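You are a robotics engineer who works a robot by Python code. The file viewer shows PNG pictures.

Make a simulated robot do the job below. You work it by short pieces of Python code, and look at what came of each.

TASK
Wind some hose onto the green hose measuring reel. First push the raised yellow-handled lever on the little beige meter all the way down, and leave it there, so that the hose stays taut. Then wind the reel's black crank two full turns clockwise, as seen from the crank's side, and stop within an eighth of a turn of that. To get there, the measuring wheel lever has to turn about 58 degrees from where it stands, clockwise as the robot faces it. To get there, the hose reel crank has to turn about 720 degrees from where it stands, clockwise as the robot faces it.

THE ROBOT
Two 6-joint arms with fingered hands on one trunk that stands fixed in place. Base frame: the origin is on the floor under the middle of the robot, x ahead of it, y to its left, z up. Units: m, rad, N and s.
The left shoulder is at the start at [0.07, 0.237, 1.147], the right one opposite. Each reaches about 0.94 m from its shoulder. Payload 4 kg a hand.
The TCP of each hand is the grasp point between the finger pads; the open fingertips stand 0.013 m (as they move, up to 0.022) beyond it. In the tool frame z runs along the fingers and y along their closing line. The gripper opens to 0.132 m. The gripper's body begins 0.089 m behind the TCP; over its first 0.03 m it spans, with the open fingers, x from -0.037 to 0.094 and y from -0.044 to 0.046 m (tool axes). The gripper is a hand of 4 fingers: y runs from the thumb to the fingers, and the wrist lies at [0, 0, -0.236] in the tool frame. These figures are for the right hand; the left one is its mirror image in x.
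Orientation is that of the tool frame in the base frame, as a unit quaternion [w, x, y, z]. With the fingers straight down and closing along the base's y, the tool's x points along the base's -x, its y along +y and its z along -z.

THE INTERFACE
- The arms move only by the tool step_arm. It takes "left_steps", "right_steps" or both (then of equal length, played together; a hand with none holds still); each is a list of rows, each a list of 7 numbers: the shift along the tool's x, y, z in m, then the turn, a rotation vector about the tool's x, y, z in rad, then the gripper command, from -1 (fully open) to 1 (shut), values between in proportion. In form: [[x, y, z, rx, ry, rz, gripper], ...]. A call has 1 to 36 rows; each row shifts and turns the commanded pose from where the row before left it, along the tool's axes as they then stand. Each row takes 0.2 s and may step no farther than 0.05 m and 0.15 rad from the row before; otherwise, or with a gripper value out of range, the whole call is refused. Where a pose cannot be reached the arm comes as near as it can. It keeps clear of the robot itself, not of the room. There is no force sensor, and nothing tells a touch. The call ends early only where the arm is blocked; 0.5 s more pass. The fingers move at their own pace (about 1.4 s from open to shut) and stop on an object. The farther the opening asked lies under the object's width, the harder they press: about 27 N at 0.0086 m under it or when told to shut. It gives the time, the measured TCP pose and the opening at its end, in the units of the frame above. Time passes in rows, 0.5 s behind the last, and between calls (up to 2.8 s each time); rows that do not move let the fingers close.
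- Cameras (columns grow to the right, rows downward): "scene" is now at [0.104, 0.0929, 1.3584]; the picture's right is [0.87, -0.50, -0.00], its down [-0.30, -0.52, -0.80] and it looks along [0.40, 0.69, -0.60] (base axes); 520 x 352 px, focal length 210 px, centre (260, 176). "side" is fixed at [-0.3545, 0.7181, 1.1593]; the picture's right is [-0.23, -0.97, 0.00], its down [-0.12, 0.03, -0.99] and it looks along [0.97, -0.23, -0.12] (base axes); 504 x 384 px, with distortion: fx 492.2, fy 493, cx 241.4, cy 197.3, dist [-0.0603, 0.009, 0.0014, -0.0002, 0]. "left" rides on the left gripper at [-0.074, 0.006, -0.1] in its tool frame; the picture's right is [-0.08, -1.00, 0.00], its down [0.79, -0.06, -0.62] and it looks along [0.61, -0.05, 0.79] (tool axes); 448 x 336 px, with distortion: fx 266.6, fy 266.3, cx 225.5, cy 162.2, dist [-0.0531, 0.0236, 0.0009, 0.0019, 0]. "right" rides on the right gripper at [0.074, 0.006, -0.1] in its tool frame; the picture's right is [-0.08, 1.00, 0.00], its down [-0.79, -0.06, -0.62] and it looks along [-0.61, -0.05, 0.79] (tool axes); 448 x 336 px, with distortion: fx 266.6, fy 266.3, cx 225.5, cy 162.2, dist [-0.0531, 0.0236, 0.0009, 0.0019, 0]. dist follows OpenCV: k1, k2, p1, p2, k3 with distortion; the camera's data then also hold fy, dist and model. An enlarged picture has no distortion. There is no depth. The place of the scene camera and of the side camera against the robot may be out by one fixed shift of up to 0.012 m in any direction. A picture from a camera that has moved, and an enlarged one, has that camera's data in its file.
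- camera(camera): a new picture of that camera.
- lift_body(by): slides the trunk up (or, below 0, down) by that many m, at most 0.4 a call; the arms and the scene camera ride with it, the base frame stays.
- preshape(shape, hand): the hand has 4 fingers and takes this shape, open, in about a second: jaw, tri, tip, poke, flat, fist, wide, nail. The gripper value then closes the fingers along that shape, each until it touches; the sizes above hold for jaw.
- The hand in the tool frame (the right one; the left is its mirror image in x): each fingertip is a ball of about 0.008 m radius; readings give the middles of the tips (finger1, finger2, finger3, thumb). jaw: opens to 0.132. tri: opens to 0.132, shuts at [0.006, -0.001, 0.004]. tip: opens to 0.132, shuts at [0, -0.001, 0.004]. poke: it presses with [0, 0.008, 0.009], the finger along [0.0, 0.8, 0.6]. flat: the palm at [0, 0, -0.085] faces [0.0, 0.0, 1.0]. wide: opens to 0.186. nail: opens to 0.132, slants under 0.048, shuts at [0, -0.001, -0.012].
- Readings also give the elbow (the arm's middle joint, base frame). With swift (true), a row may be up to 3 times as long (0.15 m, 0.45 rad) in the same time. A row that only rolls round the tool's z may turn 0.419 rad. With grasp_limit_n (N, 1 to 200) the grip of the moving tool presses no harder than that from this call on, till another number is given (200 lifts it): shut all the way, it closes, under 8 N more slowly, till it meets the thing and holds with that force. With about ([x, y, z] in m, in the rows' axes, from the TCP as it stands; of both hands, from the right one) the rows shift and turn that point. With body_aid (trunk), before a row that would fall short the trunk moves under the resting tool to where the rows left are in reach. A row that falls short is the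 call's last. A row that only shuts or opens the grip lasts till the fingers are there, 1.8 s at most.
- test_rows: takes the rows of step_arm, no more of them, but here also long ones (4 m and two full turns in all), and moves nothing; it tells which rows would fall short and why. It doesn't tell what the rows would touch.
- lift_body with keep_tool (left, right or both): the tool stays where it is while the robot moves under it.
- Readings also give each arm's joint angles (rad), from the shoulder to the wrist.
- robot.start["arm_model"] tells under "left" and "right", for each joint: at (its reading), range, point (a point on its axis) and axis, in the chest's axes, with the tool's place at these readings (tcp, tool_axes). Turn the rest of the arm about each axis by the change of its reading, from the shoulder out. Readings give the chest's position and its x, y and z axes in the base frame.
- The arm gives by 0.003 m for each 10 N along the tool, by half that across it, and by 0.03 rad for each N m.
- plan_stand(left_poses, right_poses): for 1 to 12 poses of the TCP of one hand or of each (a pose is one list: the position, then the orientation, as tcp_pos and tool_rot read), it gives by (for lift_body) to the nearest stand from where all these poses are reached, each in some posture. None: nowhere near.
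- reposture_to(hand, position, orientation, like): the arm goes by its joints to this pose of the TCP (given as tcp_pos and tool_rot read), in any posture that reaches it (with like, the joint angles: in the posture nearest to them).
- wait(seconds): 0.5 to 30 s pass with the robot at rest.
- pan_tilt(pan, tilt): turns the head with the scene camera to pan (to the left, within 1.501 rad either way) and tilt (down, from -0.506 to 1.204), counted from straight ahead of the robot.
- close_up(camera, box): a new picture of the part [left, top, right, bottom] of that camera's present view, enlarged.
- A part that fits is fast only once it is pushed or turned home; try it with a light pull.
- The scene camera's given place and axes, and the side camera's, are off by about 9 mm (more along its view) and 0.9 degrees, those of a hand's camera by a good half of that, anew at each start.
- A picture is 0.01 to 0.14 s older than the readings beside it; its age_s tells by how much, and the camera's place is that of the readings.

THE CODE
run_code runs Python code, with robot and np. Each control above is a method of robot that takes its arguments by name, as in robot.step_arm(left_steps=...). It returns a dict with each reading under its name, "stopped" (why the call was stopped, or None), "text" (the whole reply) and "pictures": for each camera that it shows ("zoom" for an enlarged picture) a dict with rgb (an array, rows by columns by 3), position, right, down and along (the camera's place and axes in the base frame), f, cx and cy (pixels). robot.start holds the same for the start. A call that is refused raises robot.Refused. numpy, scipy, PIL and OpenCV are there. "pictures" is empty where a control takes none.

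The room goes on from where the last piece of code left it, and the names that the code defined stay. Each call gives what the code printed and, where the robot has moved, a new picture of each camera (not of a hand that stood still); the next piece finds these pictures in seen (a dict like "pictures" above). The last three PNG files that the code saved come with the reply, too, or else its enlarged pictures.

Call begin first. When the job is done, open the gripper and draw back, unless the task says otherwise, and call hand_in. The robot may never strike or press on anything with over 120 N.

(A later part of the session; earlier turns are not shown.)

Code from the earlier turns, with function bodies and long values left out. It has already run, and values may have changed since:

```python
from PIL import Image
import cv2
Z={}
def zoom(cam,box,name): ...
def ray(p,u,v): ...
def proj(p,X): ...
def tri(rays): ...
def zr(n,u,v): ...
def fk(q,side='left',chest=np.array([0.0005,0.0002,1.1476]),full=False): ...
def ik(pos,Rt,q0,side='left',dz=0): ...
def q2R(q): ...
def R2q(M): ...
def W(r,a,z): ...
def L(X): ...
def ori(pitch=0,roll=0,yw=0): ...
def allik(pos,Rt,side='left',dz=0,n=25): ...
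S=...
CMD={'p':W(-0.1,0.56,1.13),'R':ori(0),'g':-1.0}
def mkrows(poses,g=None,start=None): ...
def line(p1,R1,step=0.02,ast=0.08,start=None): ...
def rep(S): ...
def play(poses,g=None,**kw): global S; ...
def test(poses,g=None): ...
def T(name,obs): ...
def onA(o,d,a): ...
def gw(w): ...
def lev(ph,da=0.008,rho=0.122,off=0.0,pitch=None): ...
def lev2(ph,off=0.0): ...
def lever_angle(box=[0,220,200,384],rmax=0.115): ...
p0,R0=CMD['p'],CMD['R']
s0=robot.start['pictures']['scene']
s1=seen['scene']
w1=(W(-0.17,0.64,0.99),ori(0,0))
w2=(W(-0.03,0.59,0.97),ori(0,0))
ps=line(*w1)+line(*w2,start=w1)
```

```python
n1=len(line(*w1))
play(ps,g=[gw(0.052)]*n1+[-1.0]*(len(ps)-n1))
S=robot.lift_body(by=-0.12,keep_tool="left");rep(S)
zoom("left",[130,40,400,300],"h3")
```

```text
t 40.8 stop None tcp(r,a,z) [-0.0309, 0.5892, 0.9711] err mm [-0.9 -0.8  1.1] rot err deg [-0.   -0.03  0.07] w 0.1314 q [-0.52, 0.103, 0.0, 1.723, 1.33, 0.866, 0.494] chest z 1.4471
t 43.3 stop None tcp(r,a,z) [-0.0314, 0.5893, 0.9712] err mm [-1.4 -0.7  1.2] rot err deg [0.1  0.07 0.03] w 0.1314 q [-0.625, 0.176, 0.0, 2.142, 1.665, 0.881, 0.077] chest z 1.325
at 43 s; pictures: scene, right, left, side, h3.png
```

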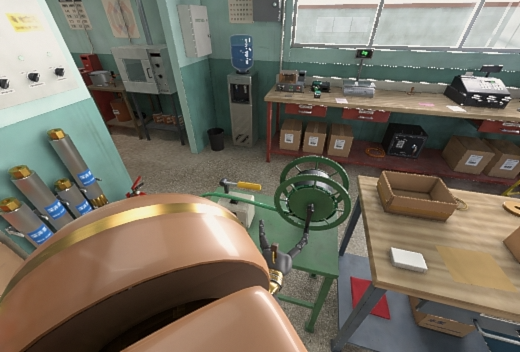

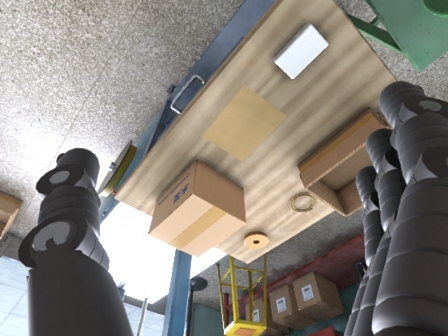

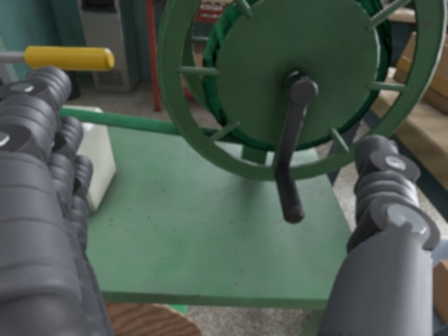

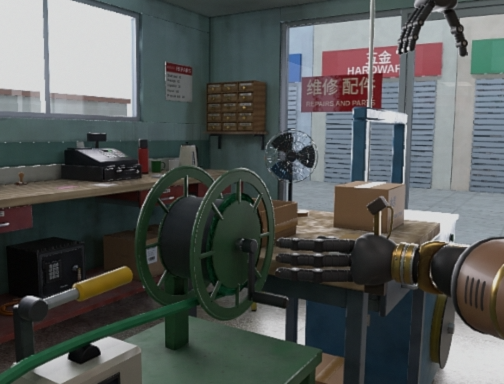

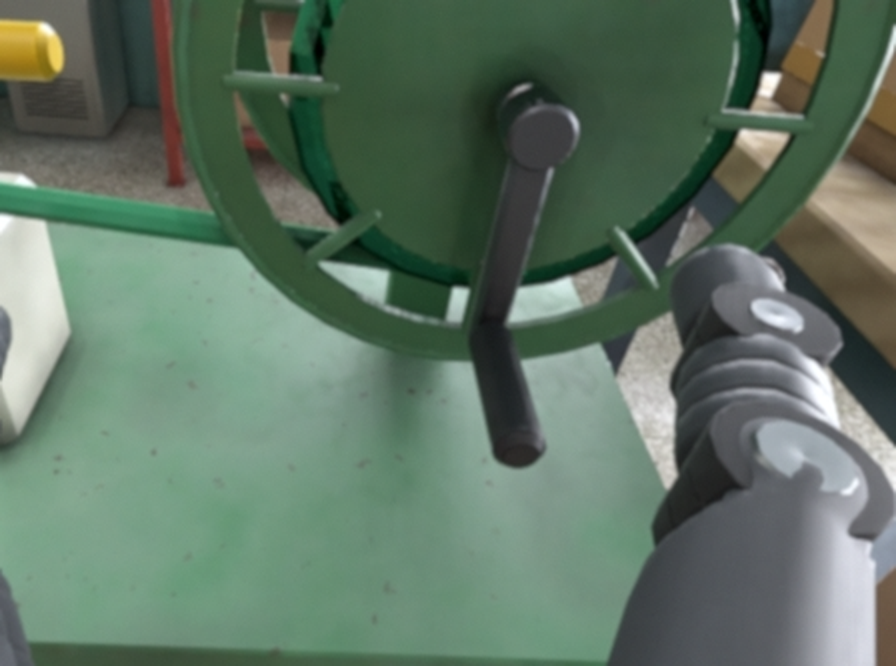

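```python
play(line(W(0.08,0.60,0.92),ori(0,0)))
zoom("left",[60,0,330,230],"h4")
play(line(W(0.046,0.612,0.846),ori(0,0)))
zoom("left",[130,20,330,200],"h5")
zoom("side",[220,230,380,350],"d4")
```

```text
t 45.1 stop None tcp(r,a,z) [0.0793, 0.5998, 0.9198] err mm [-0.7 -0.2 -0.2] rot err deg [-0.08 -0.06  0.15] w 0.1314 q [-0.356, -0.124, 0.0, 1.834, 1.354, 0.757, 0.136] chest z 1.3269
t 46.6 stop None tcp(r,a,z) [0.0443, 0.6104, 0.8454] err mm [-1.7 -1.6 -0.6] rot err deg [-0.   -0.03  0.07] w 0.1314 q [-0.34, -0.009, 0.0, 1.609, 1.269, 0.829, 0.417] chest z 1.3265
at 47 s; pictures: scene, left, side, h4.png, h5.png, d4.png
```

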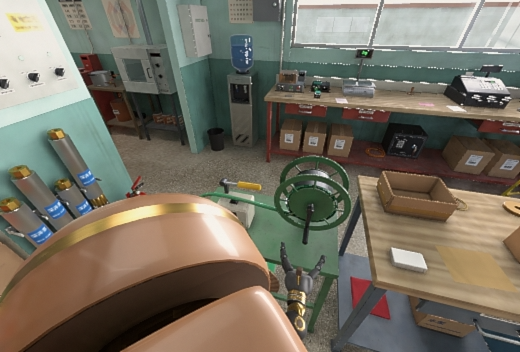

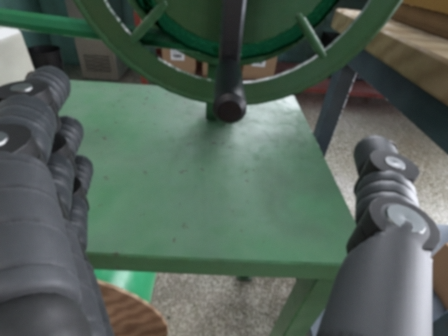

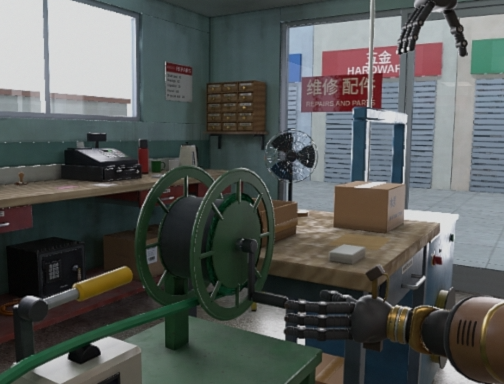

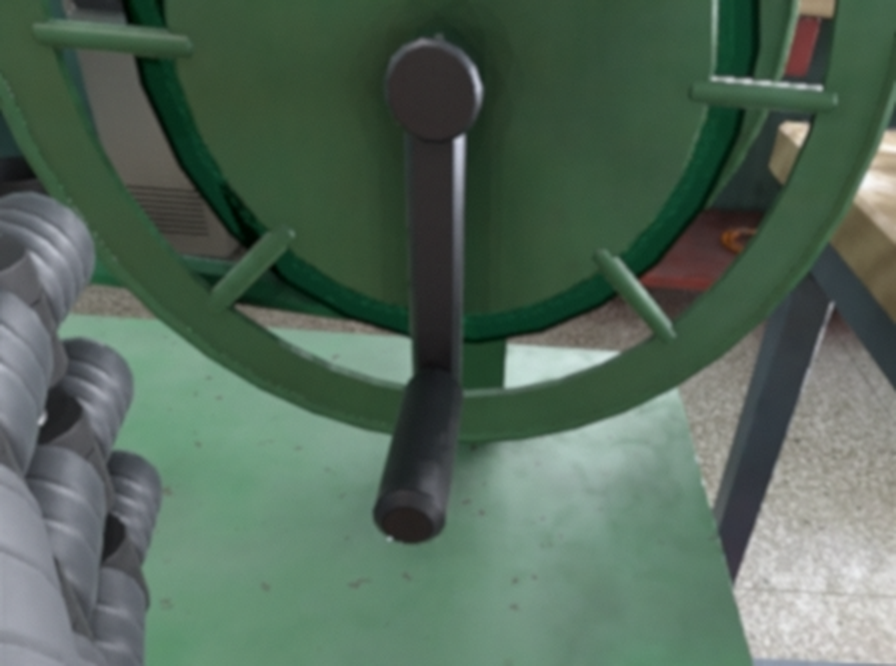

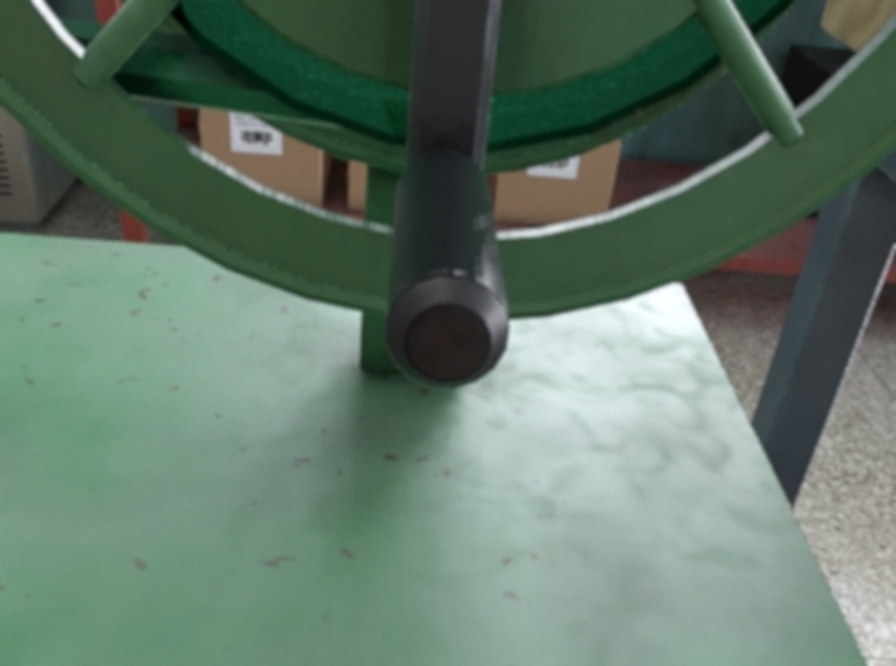

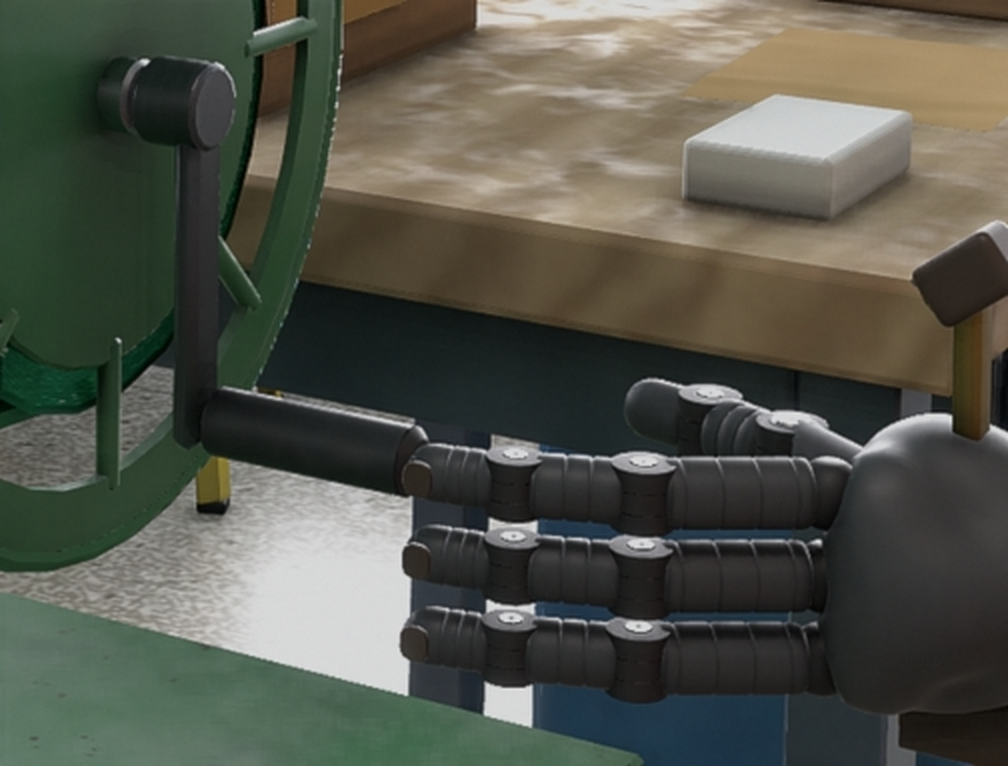

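```python
Xe=T('end hand',[('h1',432,614),('h3',519,453),('h4',407,523),('h5',448,341)])
Xh=T('hub hand',[('h1',453,366),('h3',543,136),('h4',433,92)])
for nm,o in (('sl',[('h1',193,303),('h3',226,81),('h4',36,32)]),('sr',[('h3',808,123),('h4',836,100)]),('sll',[('h1',243,421),('h3',310,259),('h4',216,303),('h5',86,80)]),('slr',[('h1',541,441),('h3',654,286),('h4',672,336),('h5',795,137)])):
    T(nm,o)
print('dia',np.linalg.norm(onA(*zr('h5',387,330),0.664)-onA(*zr('h5',509,330),0.664)))
Rm=q2R(S['left_tool_rot']);ft=np.array(S['left_fingertips'])@Rm.T+np.array(S['left_tcp_pos'])
print(proj(Z['d4'],ft)*2, proj(Z['d4'],[Xe,Xh])*2)
pl=seen['left'];im=cv2.resize(pl['rgb'],None,fx=2,fy=2,interpolation=cv2.INTER_CUBIC)
for X,(u,v) in zip(ft,proj(pl,ft)):
    cv2.circle(im,(int(u*2+.5),int(v*2+.5)),int(2*266*0.009/((X-pl['position'])@pl['along'])),(255,0,0),1)
Image.fromarray(im).save('chk.png')
```

```text
end hand [0.047, 0.6649, 0.8387] [0.0012, 0.0014, 0.0008, 0.0004]
hub hand [0.0476, 0.7365, 0.9424] [0.0003, 0.0004, 0.0002]
sl [-0.0809, 0.7713, 0.9433] [0.0016, 0.0011, 0.0008]
sr [0.1795, 0.7763, 0.9415] [0.0005, 0.0005]
sll [-0.0436, 0.7759, 0.8506] [0.0018, 0.0019, 0.0009, 0.0029]
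slr [0.1401, 0.7745, 0.8493] [0.0007, 0.001, 0.001, 0.0006]
dia 0.02139446077464476
[[427.533 488.483]
 [423.145 570.526]
 [426.465 652.398]
 [644.329 420.277]] [[394.1   479.636]
 [193.005 116.322]]
at 47 s; pictures: chk.png
```

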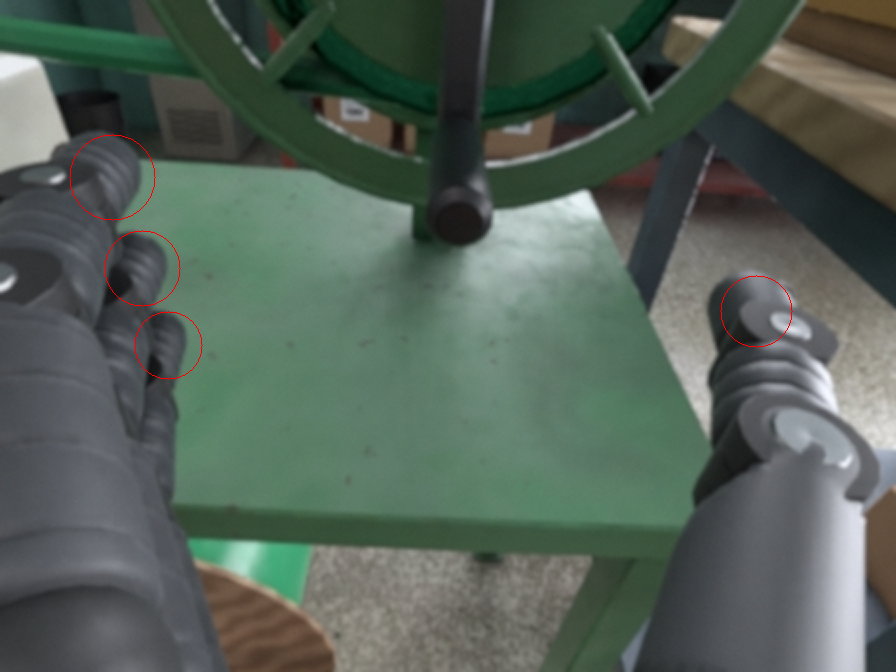

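```python
S=robot.preshape(shape="tri",hand="left");print(S['left_fingertips'],S['left_width'])
for w in (0.05,0.022):
    play([(CMD['p'],CMD['R'])]*3,g=gw(w));print(S['left_fingertips'])
zoom("side",[220,230,380,350],"d4")
```

```text
[[-0.0234, 0.0745, 0.0052], [-0.0001, 0.0749, 0.006], [0.0227, 0.0987, -0.0087], [0.0001, -0.0754, 0.0024]] 0.1315
t 50.2 stop None tcp(r,a,z) [0.0444, 0.6102, 0.8454] err mm [-1.6 -1.8 -0.6] rot err deg [0.18 0.04 0.11] w 0.051 q [-0.342, -0.01, 0.0, 1.609, 1.271, 0.827, 0.415] chest z 1.3265
[[-0.0228, 0.0315, 0.0046], [-0.0002, 0.0321, 0.005], [0.0231, 0.1031, -0.0134], [-0.0004, -0.0352, 0.0031]]
t 52.0 stop None tcp(r,a,z) [0.0444, 0.6102, 0.8454] err mm [-1.6 -1.8 -0.6] rot err deg [0.1  0.07 0.03] w 0.0209 q [-0.342, -0.01, 0.0, 1.609, 1.271, 0.827, 0.415] chest z 1.3265
[[-0.0232, 0.0183, 0.0056], [0.0001, 0.0186, 0.0049], [0.0232, 0.1031, -0.0113], [-0.0002, -0.0199, 0.0025]]
at 52 s; pictures: scene, left, side, d4.png
```

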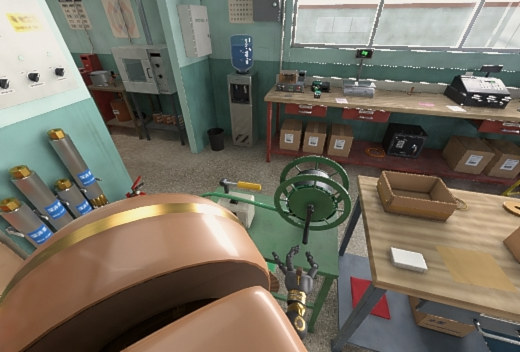

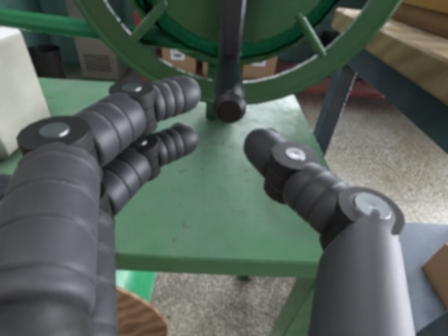

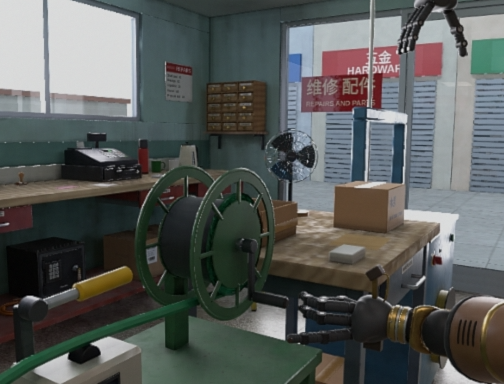

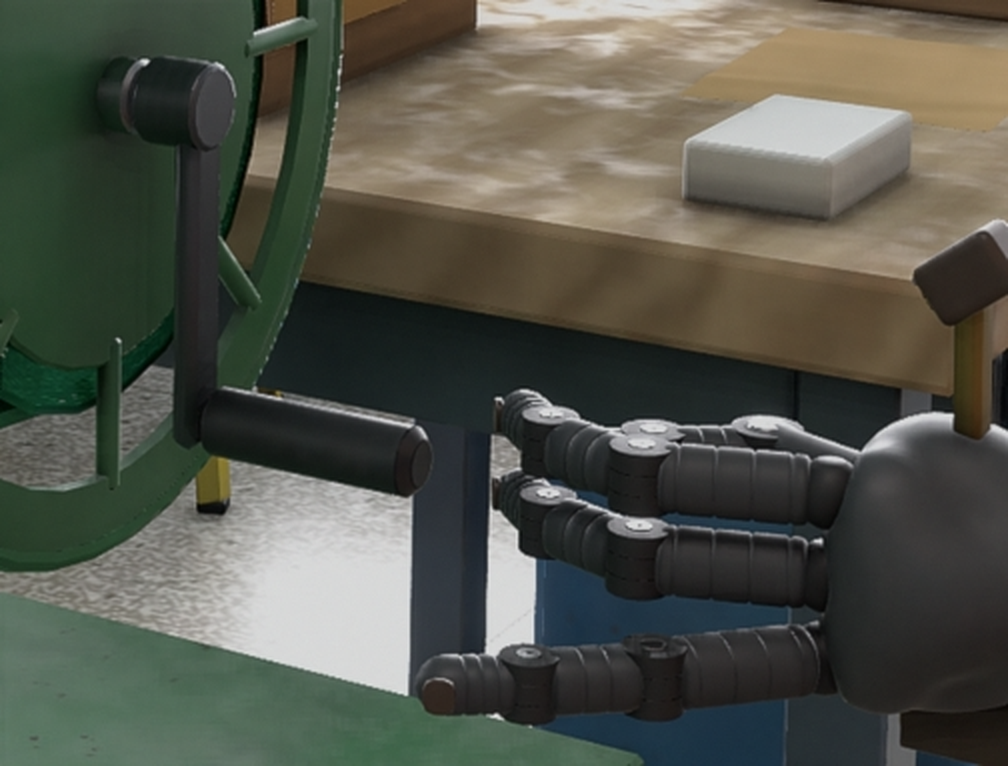

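```python
S=robot.preshape(shape="jaw",hand="left");CMD['g']=-1.0
C=np.array([0.0495,0.70,0.9415]);RAD=0.1013
def crank(th,roll=0,a=None):
    t=np.radians(th)
    return W(C[0]-RAD*np.sin(t),C[1] if a is None else a,C[2]-RAD*np.cos(t)),ori(0,roll)
play(line(*crank(0,a=0.635))+[crank(0,a=0.635)]*3,g=gw(0.05))
play(line(*crank(0),step=0.012))
print(S['left_fingertips'])
zoom("side",[220,230,380,350],"d4")
zoom("left",[110,30,340,230],"h6")
```

```text
t 54.4 stop None tcp(r,a,z) [0.0481, 0.6331, 0.8405] err mm [-1.4 -1.9  0.3] rot err deg [-0.05  0.07  0.03] w 0.0621 q [-0.288, 0.024, 0.0, 1.55, 1.3, 0.829, 0.422] chest z 1.3265
t 56.3 stop None tcp(r,a,z) [0.0484, 0.6988, 0.8409] err mm [-1.1 -1.2  0.7] rot err deg [0.1  0.01 0.18] w 0.05 q [-0.162, 0.131, 0.0, 1.433, 1.408, 0.81, 0.417] chest z 1.3265
[[-0.0232, 0.0331, 0.0058], [0.0, 0.0335, 0.005], [0.0226, 0.0319, 0.0054], [-0.0001, -0.0346, 0.0036]]
at 56 s; pictures: scene, left, side, d4.png, h6.png
```

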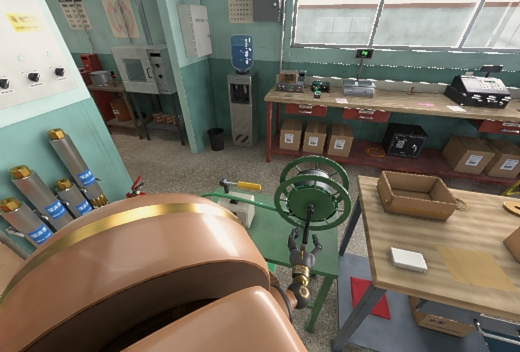

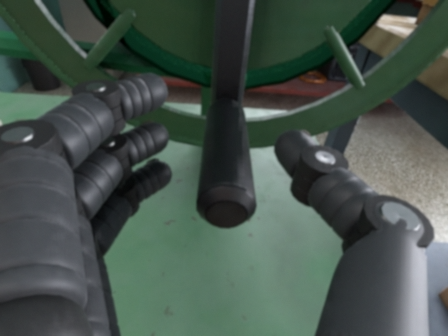

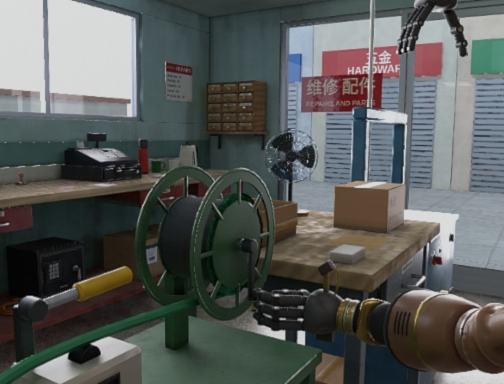

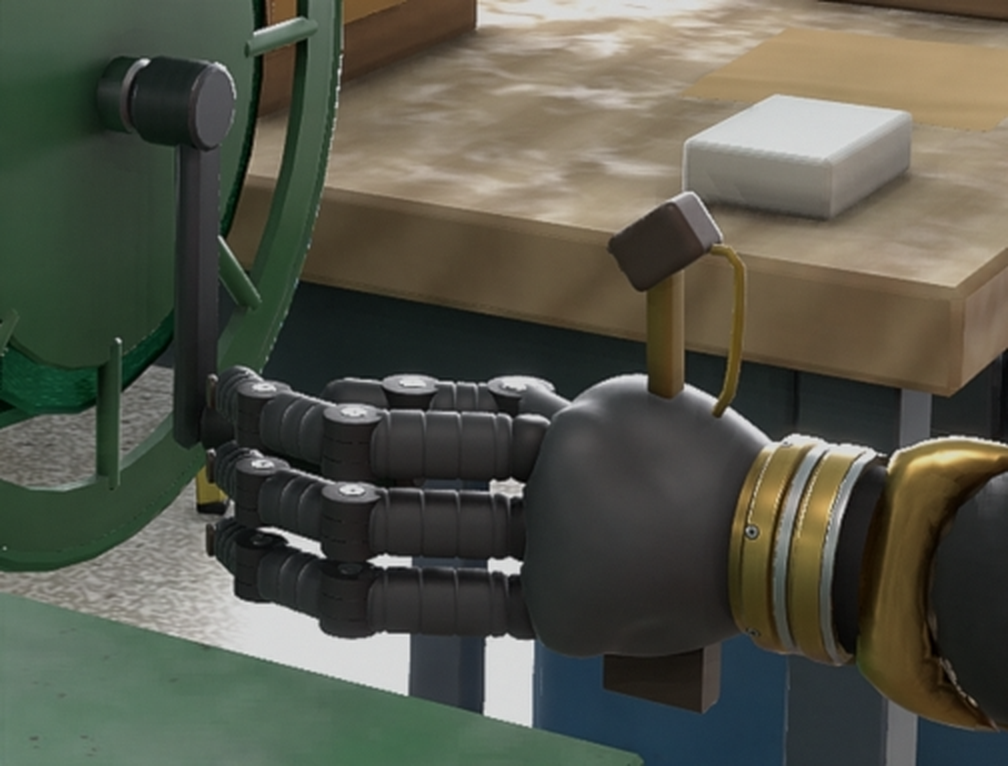

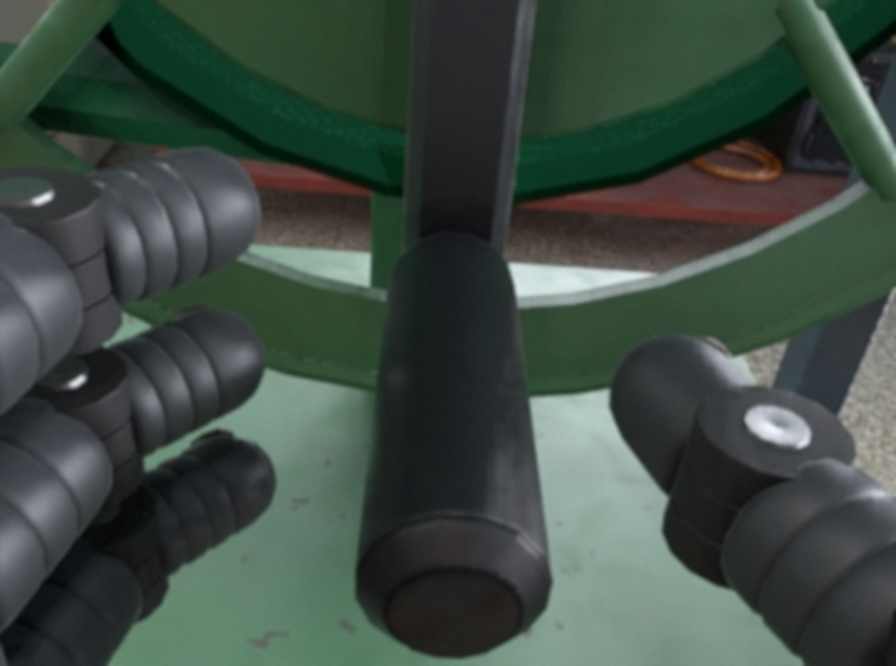

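```python
T('end',[('h3',519,453),('h4',407,523),('h5',448,341),('h6',455,612)])
C[0]=0.0505
play([crank(0)]*2)
play([crank(0)]*4,g=1.0,grasp_limit_n=18)
print(S['left_fingertips'])
zoom("left",[110,30,340,230],"h6")
test([crank(th) for th in np.arange(10,361,10.)])
```

```text
end [0.0469, 0.661, 0.8407] [0.0007, 0.0014, 0.0004, 0.0018]
t 56.7 stop None tcp(r,a,z) [0.0503, 0.6989, 0.8383] err mm [-0.2 -1.1 -1.9] rot err deg [0.03 0.04 0.11] w 0.05 q [-0.161, 0.127, 0.0, 1.431, 1.407, 0.81, 0.415] chest z 1.3265
t 59.2 stop None tcp(r,a,z) [0.0502, 0.6998, 0.8391] err mm [-0.3 -0.2 -1.1] rot err deg [0.18 0.04 0.11] w 0.0107 q [-0.159, 0.127, 0.0, 1.431, 1.405, 0.81, 0.415] chest z 1.3262
[[-0.0233, 0.0, 0.0021], [0.0005, 0.0183, 0.0047], [0.0226, -0.0003, 0.0022], [0.0002, -0.0162, 0.0034]]
every row is in reach
left fingertips at the last pose, as now bent (base frame): [[0.53, 0.46, 0.863], [0.52, 0.475, 0.84], [0.53, 0.46, 0.817], [0.542, 0.45, 0.84]]
at 59 s; pictures: scene, left, side, h6.png
```

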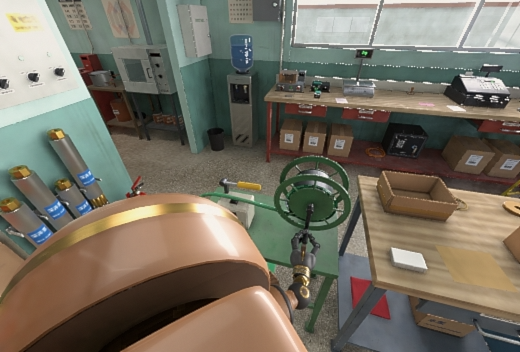

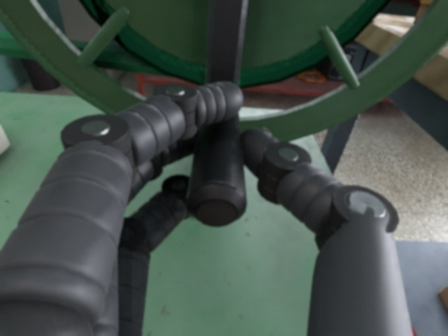

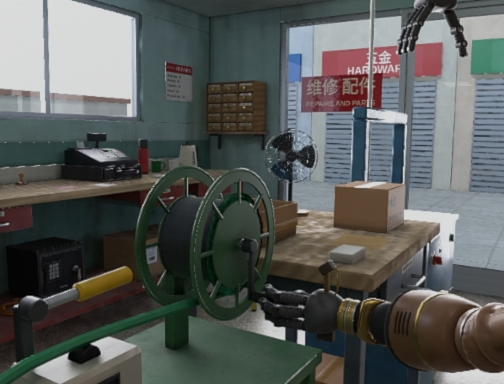

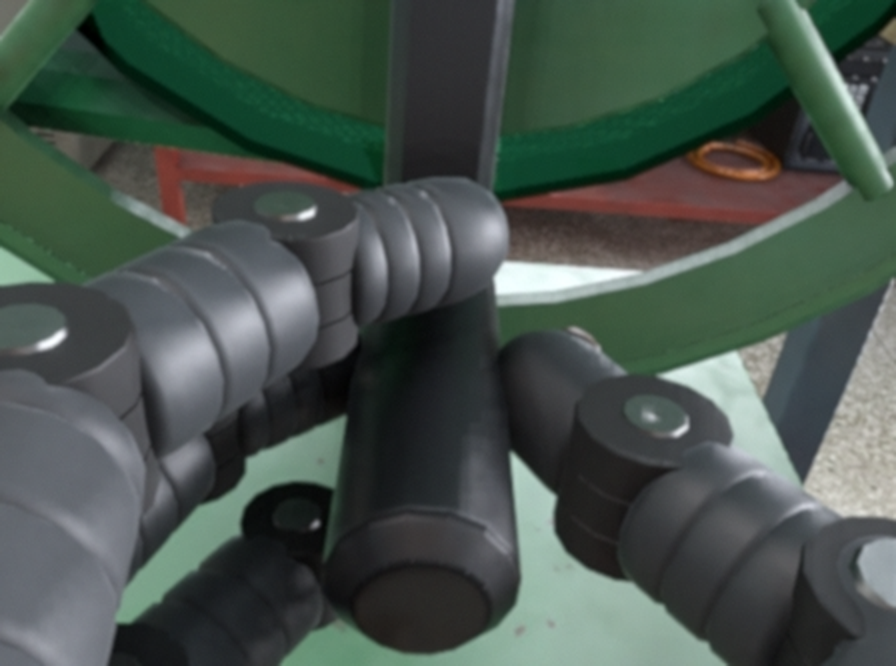

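```python
play([crank(th) for th in np.arange(5,46,5.)])
print(S['left_fingertips'])
zoom("left",[110,30,340,230],"h6")
zoom("scene",[200,140,370,260],"s3")
```

```text
t 61.5 stop None tcp(r,a,z) [-0.0204, 0.6993, 0.8686] err mm [ 0.7 -0.7 -1.3] rot err deg [0.1  0.16 0.24] w 0.0086 q [-0.326, 0.288, 0.0, 1.625, 1.599, 0.834, 0.368] chest z 1.3262
[[-0.023, -0.0035, 0.0021], [-0.0001, 0.0178, 0.0058], [0.0231, -0.0023, 0.0015], [0.0003, -0.0146, 0.0022]]
at 61 s; pictures: scene, left, side, h6.png, s3.png
```

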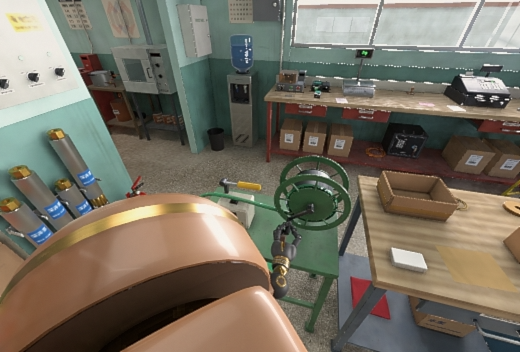

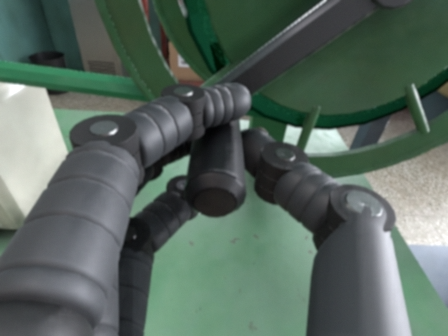

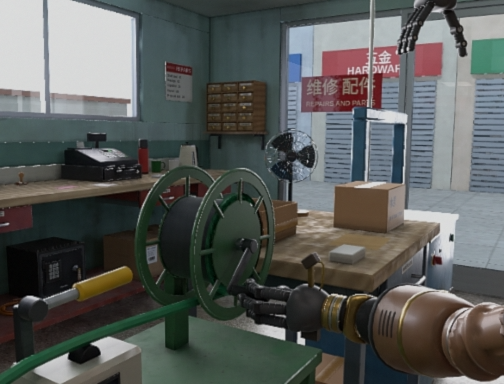

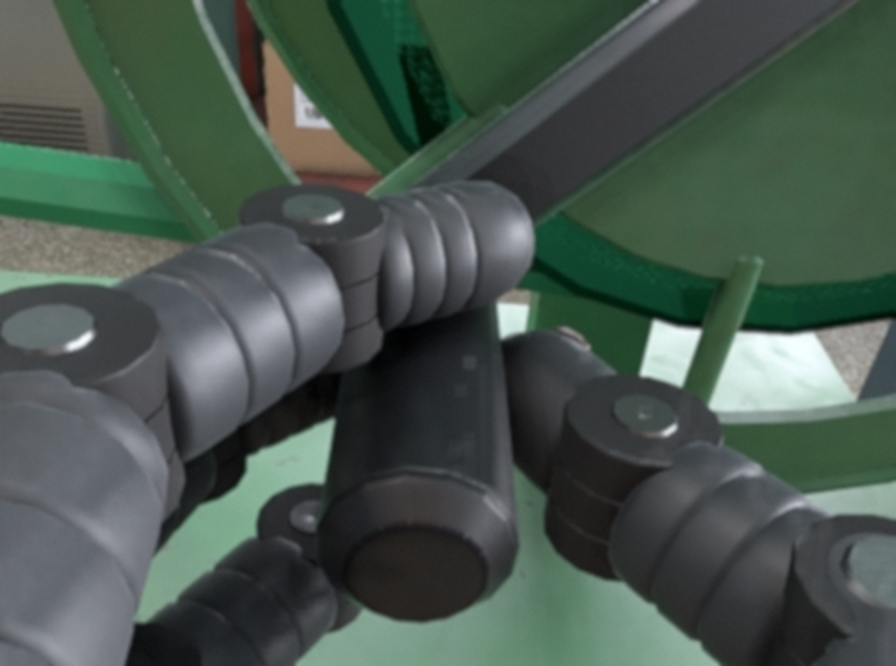

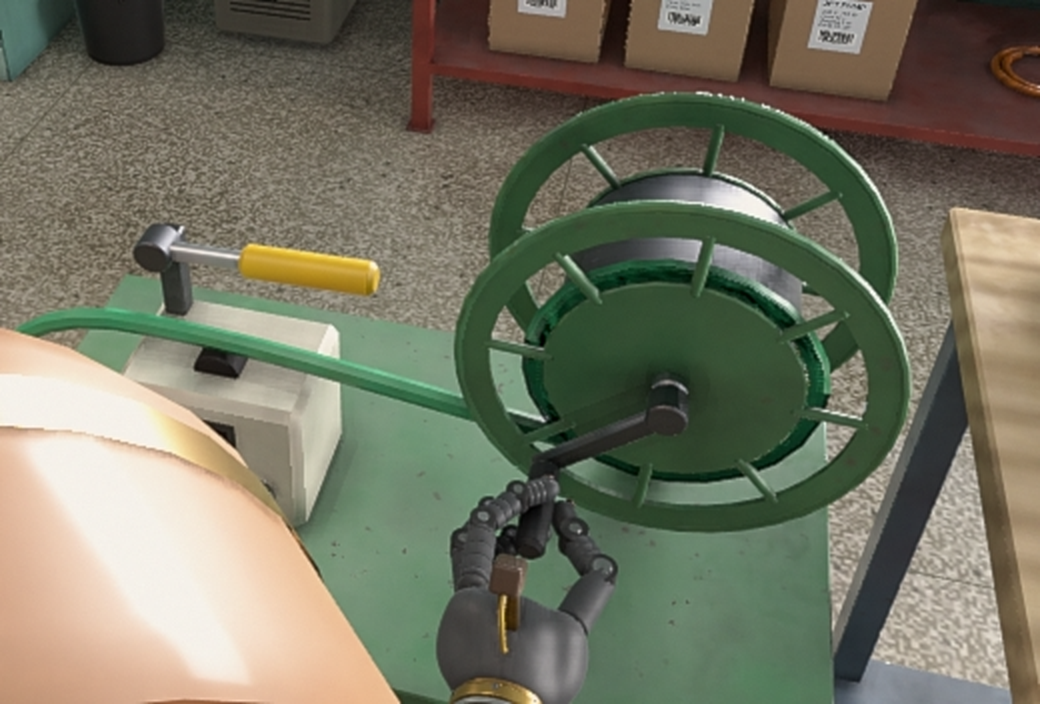

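```python
TH=45
def wind(to,step=5.):
    global TH
    ths=np.arange(TH+step,to+0.01,step)
    play([crank(th) for th in ths]);TH=ths[-1]
    ft=np.array(S['left_fingertips']);print(TH,ft.tolist())
    ok=(S['stopped'] is None) and ft[1,1]-ft[3,1]>0.026
    return ok
def seat():
    return robot.close_up(camera="left",box=[110,30,340,260])["pictures"]["zoom"]['rgb']
ims=[]
for to in (90,135,180):
    ok=wind(to);ims.append(seat())
    if not ok: break
Image.fromarray(np.hstack(ims)).save('seat.png')
```

```text
t 63.7 stop None tcp(r,a,z) [-0.0484, 0.6987, 0.9393] err mm [ 2.4 -1.3 -2.2] rot err deg [0.28 0.56 0.76] w 0.0058 q [-0.449, 0.464, 0.0, 1.89, 1.883, 0.934, 0.182] chest z 1.3269
90.0 [[-0.0225, -0.0064, 0.0005], [0.0002, 0.0153, 0.0056], [0.0239, -0.0032, 0.0009], [0.0, -0.0146, 0.0025]]
t 65.9 stop None tcp(r,a,z) [-0.0208, 0.699, 1.0079] err mm [ 0.3 -1.  -5.2] rot err deg [-0.15  0.72  0.38] w 0.0066 q [-0.408, 0.496, 0.0, 2.073, 2.061, 1.018, -0.061] chest z 1.3257
135.0 [[-0.0232, -0.0029, 0.001], [0.0002, 0.0153, 0.0056], [0.0239, -0.0032, 0.0009], [-0.0002, -0.0167, 0.0043]]
t 68.1 stop None tcp(r,a,z) [0.0477, 0.6988, 1.0462] err mm [-2.8 -1.2  3.4] rot err deg [-0.15 -0.52  0.4 ] w 0.0047 q [-0.216, 0.257, 0.0, 2.077, 2.026, 0.941, -0.34] chest z 1.3269
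180.0 [[-0.0228, -0.0041, 0.0007], [0.0002, 0.02, 0.0076], [0.0239, -0.0032, 0.0009], [-0.0002, -0.0109, 0.0024]]
at 68 s; pictures: scene, left, side, seat.png
```

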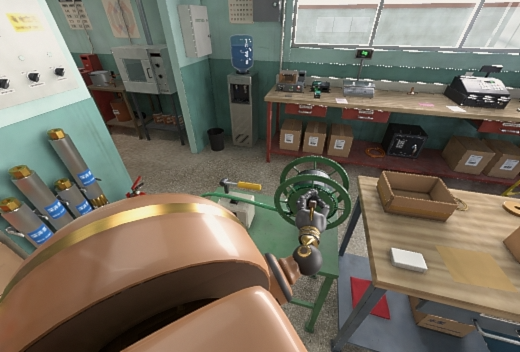

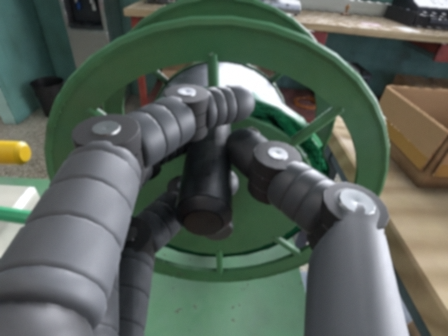

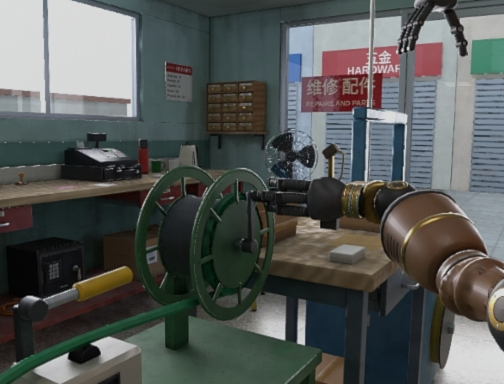

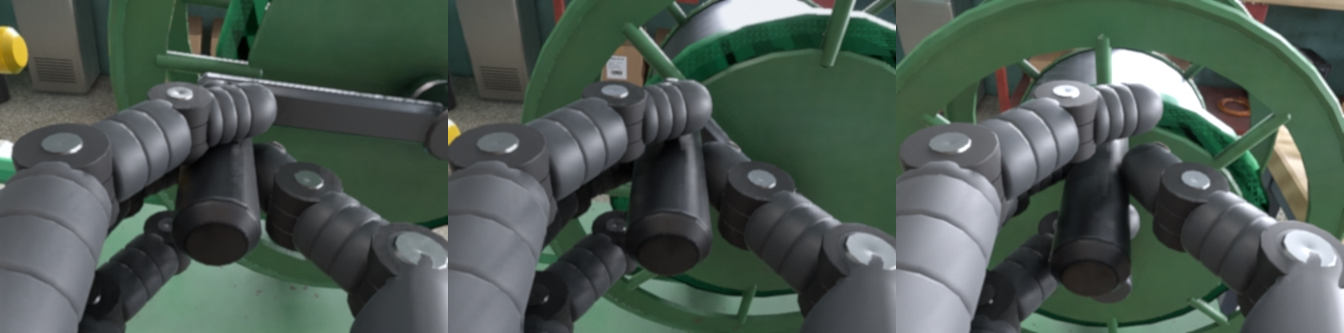

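```python
zoom("left",[130,110,300,270],"h7")
zoom("side",[200,160,360,280],"d5")
print(L(onA(*zr('h6',417,572),0.661)))
```

```text
[-0.025  0.661  0.873]
at 68 s; pictures: h7.png, d5.png
```

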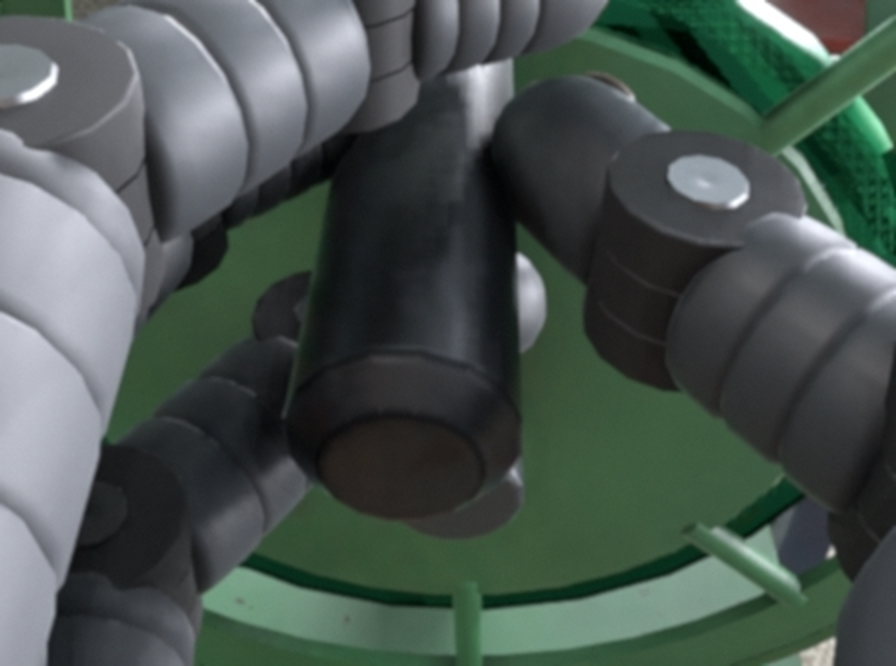

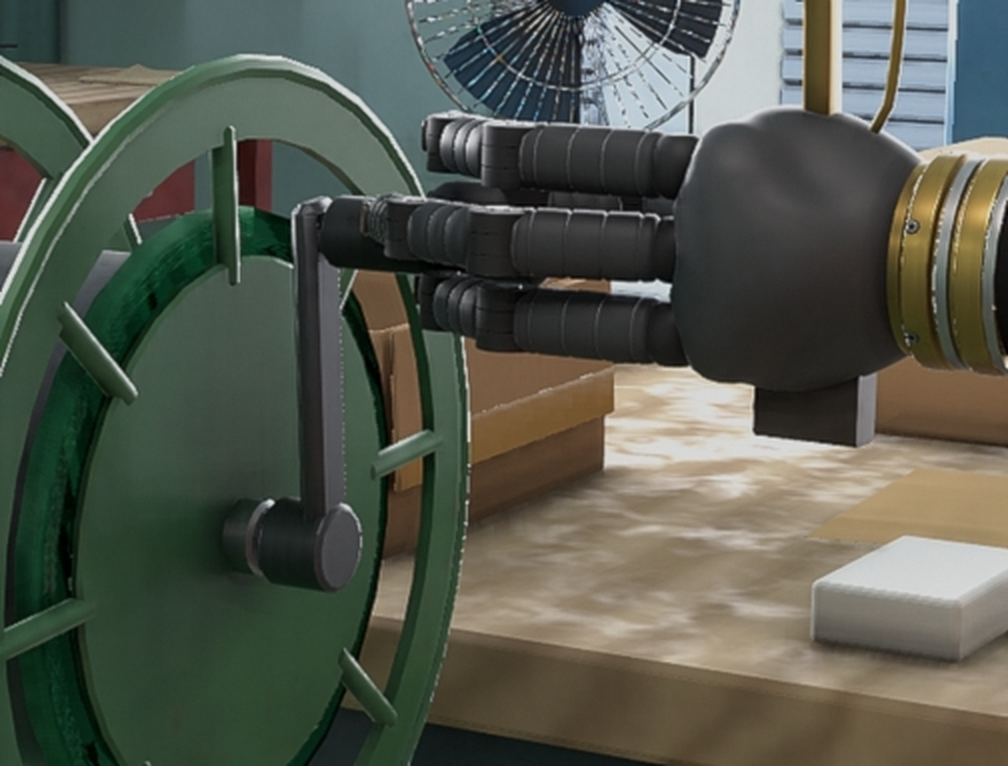

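```python
top=L(onA(*zr('h7',401,466),0.661));bot=L(onA(*zr('h5',448,341),0.661))
print(top.round(4).tolist(),bot.round(4).tolist(),((top+bot)/2).round(4).tolist(),np.linalg.norm(top-bot)/2)
for n,u,v in (('d5',322,228),('d4',205,417)):
    pass
print(L(onA(*zr('d5',330,229),0.729)).round(4).tolist(),L(onA(*zr('d4',208,417),0.729)).round(4).tolist(),L(onA(*zr('d5',340,546),0.7302)).round(4).tolist())
```

```text
[0.0391, 0.661, 1.0396] [0.0468, 0.661, 0.8403] [0.0429, 0.661, 0.9399] 0.09974993390281553
[0.0407, 0.729, 1.0462] [0.0443, 0.729, 0.848] [0.0494, 0.7302, 0.9465]
at 68 s; pictures: none, as the robot has not moved
```

```python
RAD=0.100;C[2]=0.9405
ims=[]
for to in (225,270,315,360):
    ok=wind(to);ims.append(seat())
    if not ok: break
Image.fromarray(np.hstack(ims)).save('seat.png')
print(lever_angle())
zoom("scene",[200,140,370,260],"s3")
```

```text
t 70.3 stop None tcp(r,a,z) [0.121, 0.6983, 1.0179] err mm [-0.2 -1.7  6.7] rot err deg [ 0.03 -0.53  0.22] w 0.004 q [-0.08, 0.016, 0.0, 1.885, 1.799, 0.813, -0.318] chest z 1.3258
225.0 [[-0.0228, -0.0041, 0.0007], [0.0004, 0.017, 0.0071], [0.0232, -0.0036, 0.0007], [0.0006, -0.0142, 0.0031]]
t 72.5 stop None tcp(r,a,z) [0.151, 0.699, 0.9463] err mm [ 0.5 -1.   5.8] rot err deg [ 0.03 -0.38  0.28] w 0.0053 q [-0.028, -0.042, 0.0, 1.618, 1.539, 0.782, -0.024] chest z 1.325
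270.0 [[-0.0228, -0.0041, 0.0007], [0.0002, 0.0154, 0.006], [0.0234, -0.0019, 0.0017], [0.0008, -0.0156, 0.0044]]
t 74.7 stop None tcp(r,a,z) [0.1204, 0.699, 0.8742] err mm [-0.8 -1.   4.4] rot err deg [ 0.1  -0.35  0.21] w 0.0054 q [-0.054, 0.012, 0.0, 1.44, 1.393, 0.801, 0.26] chest z 1.325
315.0 [[-0.0228, -0.0041, 0.0007], [-0.0004, 0.0158, 0.005], [0.0231, -0.0027, 0.0011], [0.0008, -0.0156, 0.0044]]
t 76.8 stop None tcp(r,a,z) [0.052, 0.6983, 0.8472] err mm [ 1.5 -1.7  6.7] rot err deg [ 0.21 -0.45  0.25] w 0.0054 q [-0.161, 0.127, 0.0, 1.445, 1.405, 0.81, 0.405] chest z 1.3251
360.0 [[-0.0228, -0.0041, 0.0007], [-0.0004, 0.0158, 0.005], [0.0232, -0.005, 0.0006], [-0.0001, -0.0148, 0.0026]]
(0.71, 945)
at 77 s; pictures: scene, left, side, seat.png, s3.png
```

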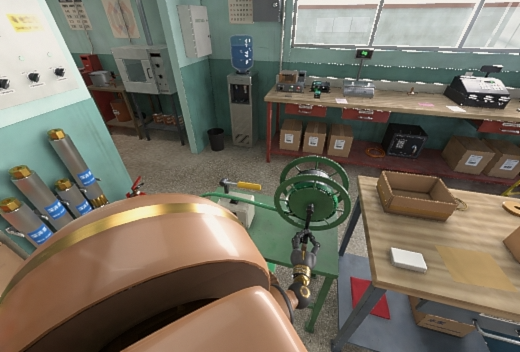

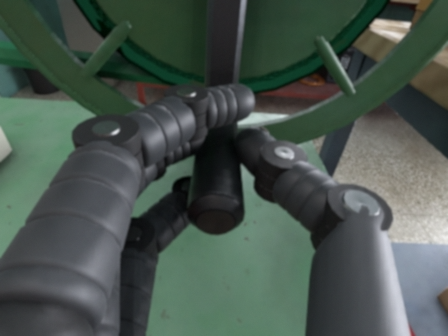

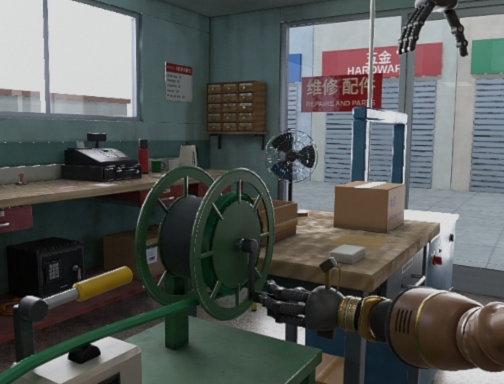

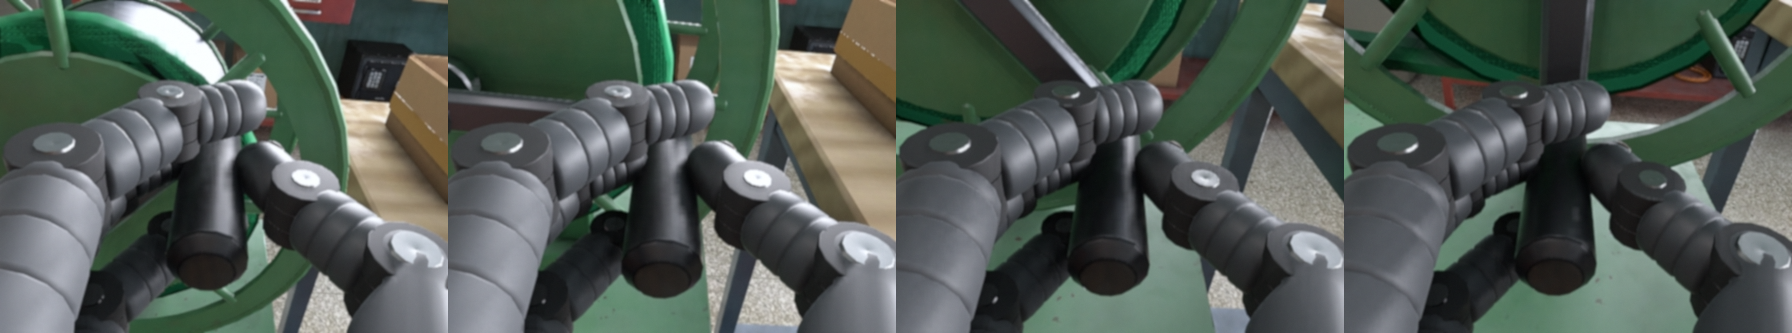

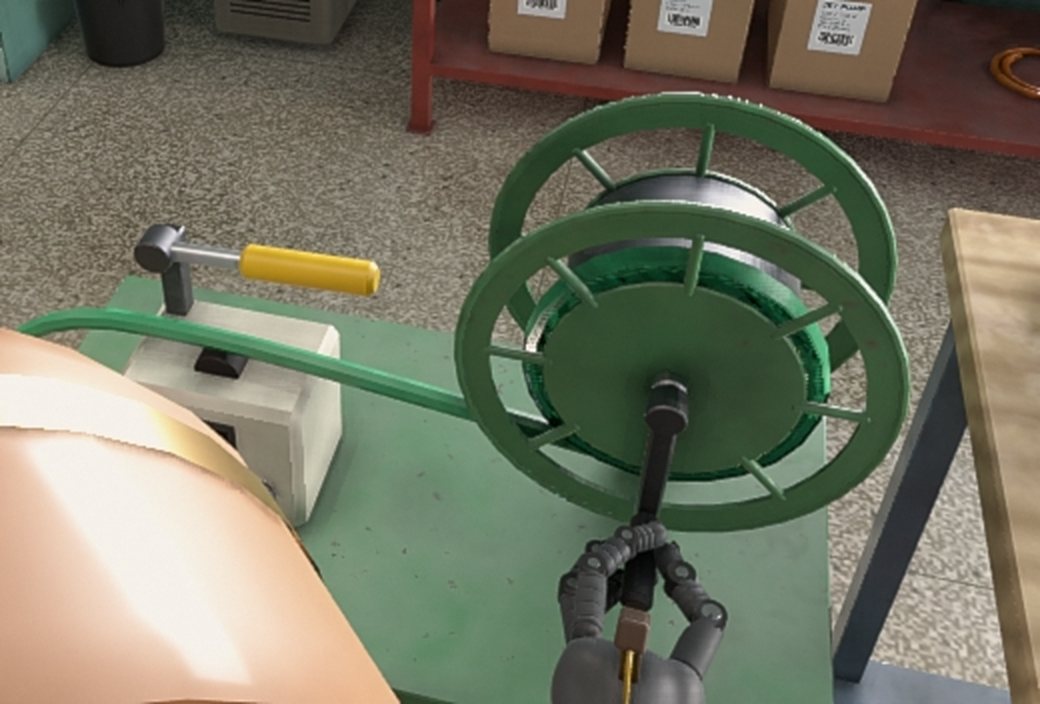

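```python
play([crank(360)]*3,g=gw(0.045))
print(S['left_fingertips'])
zoom("left",[110,30,340,230],"h6")
zoom("side",[40,320,160,384],"dm")
```

```text
t 78.6 stop None tcp(r,a,z) [0.0501, 0.6978, 0.8402] err mm [-0.4 -2.2 -0.3] rot err deg [0.03 0.04 0.11] w 0.0448 q [-0.162, 0.126, 0.0, 1.436, 1.407, 0.81, 0.414] chest z 1.325
[[-0.0231, 0.03, 0.0056], [-0.0001, 0.0315, 0.005], [0.0228, 0.0309, 0.0054], [-0.0004, -0.0321, 0.0041]]
at 79 s; pictures: scene, left, side, h6.png, dm.png
```

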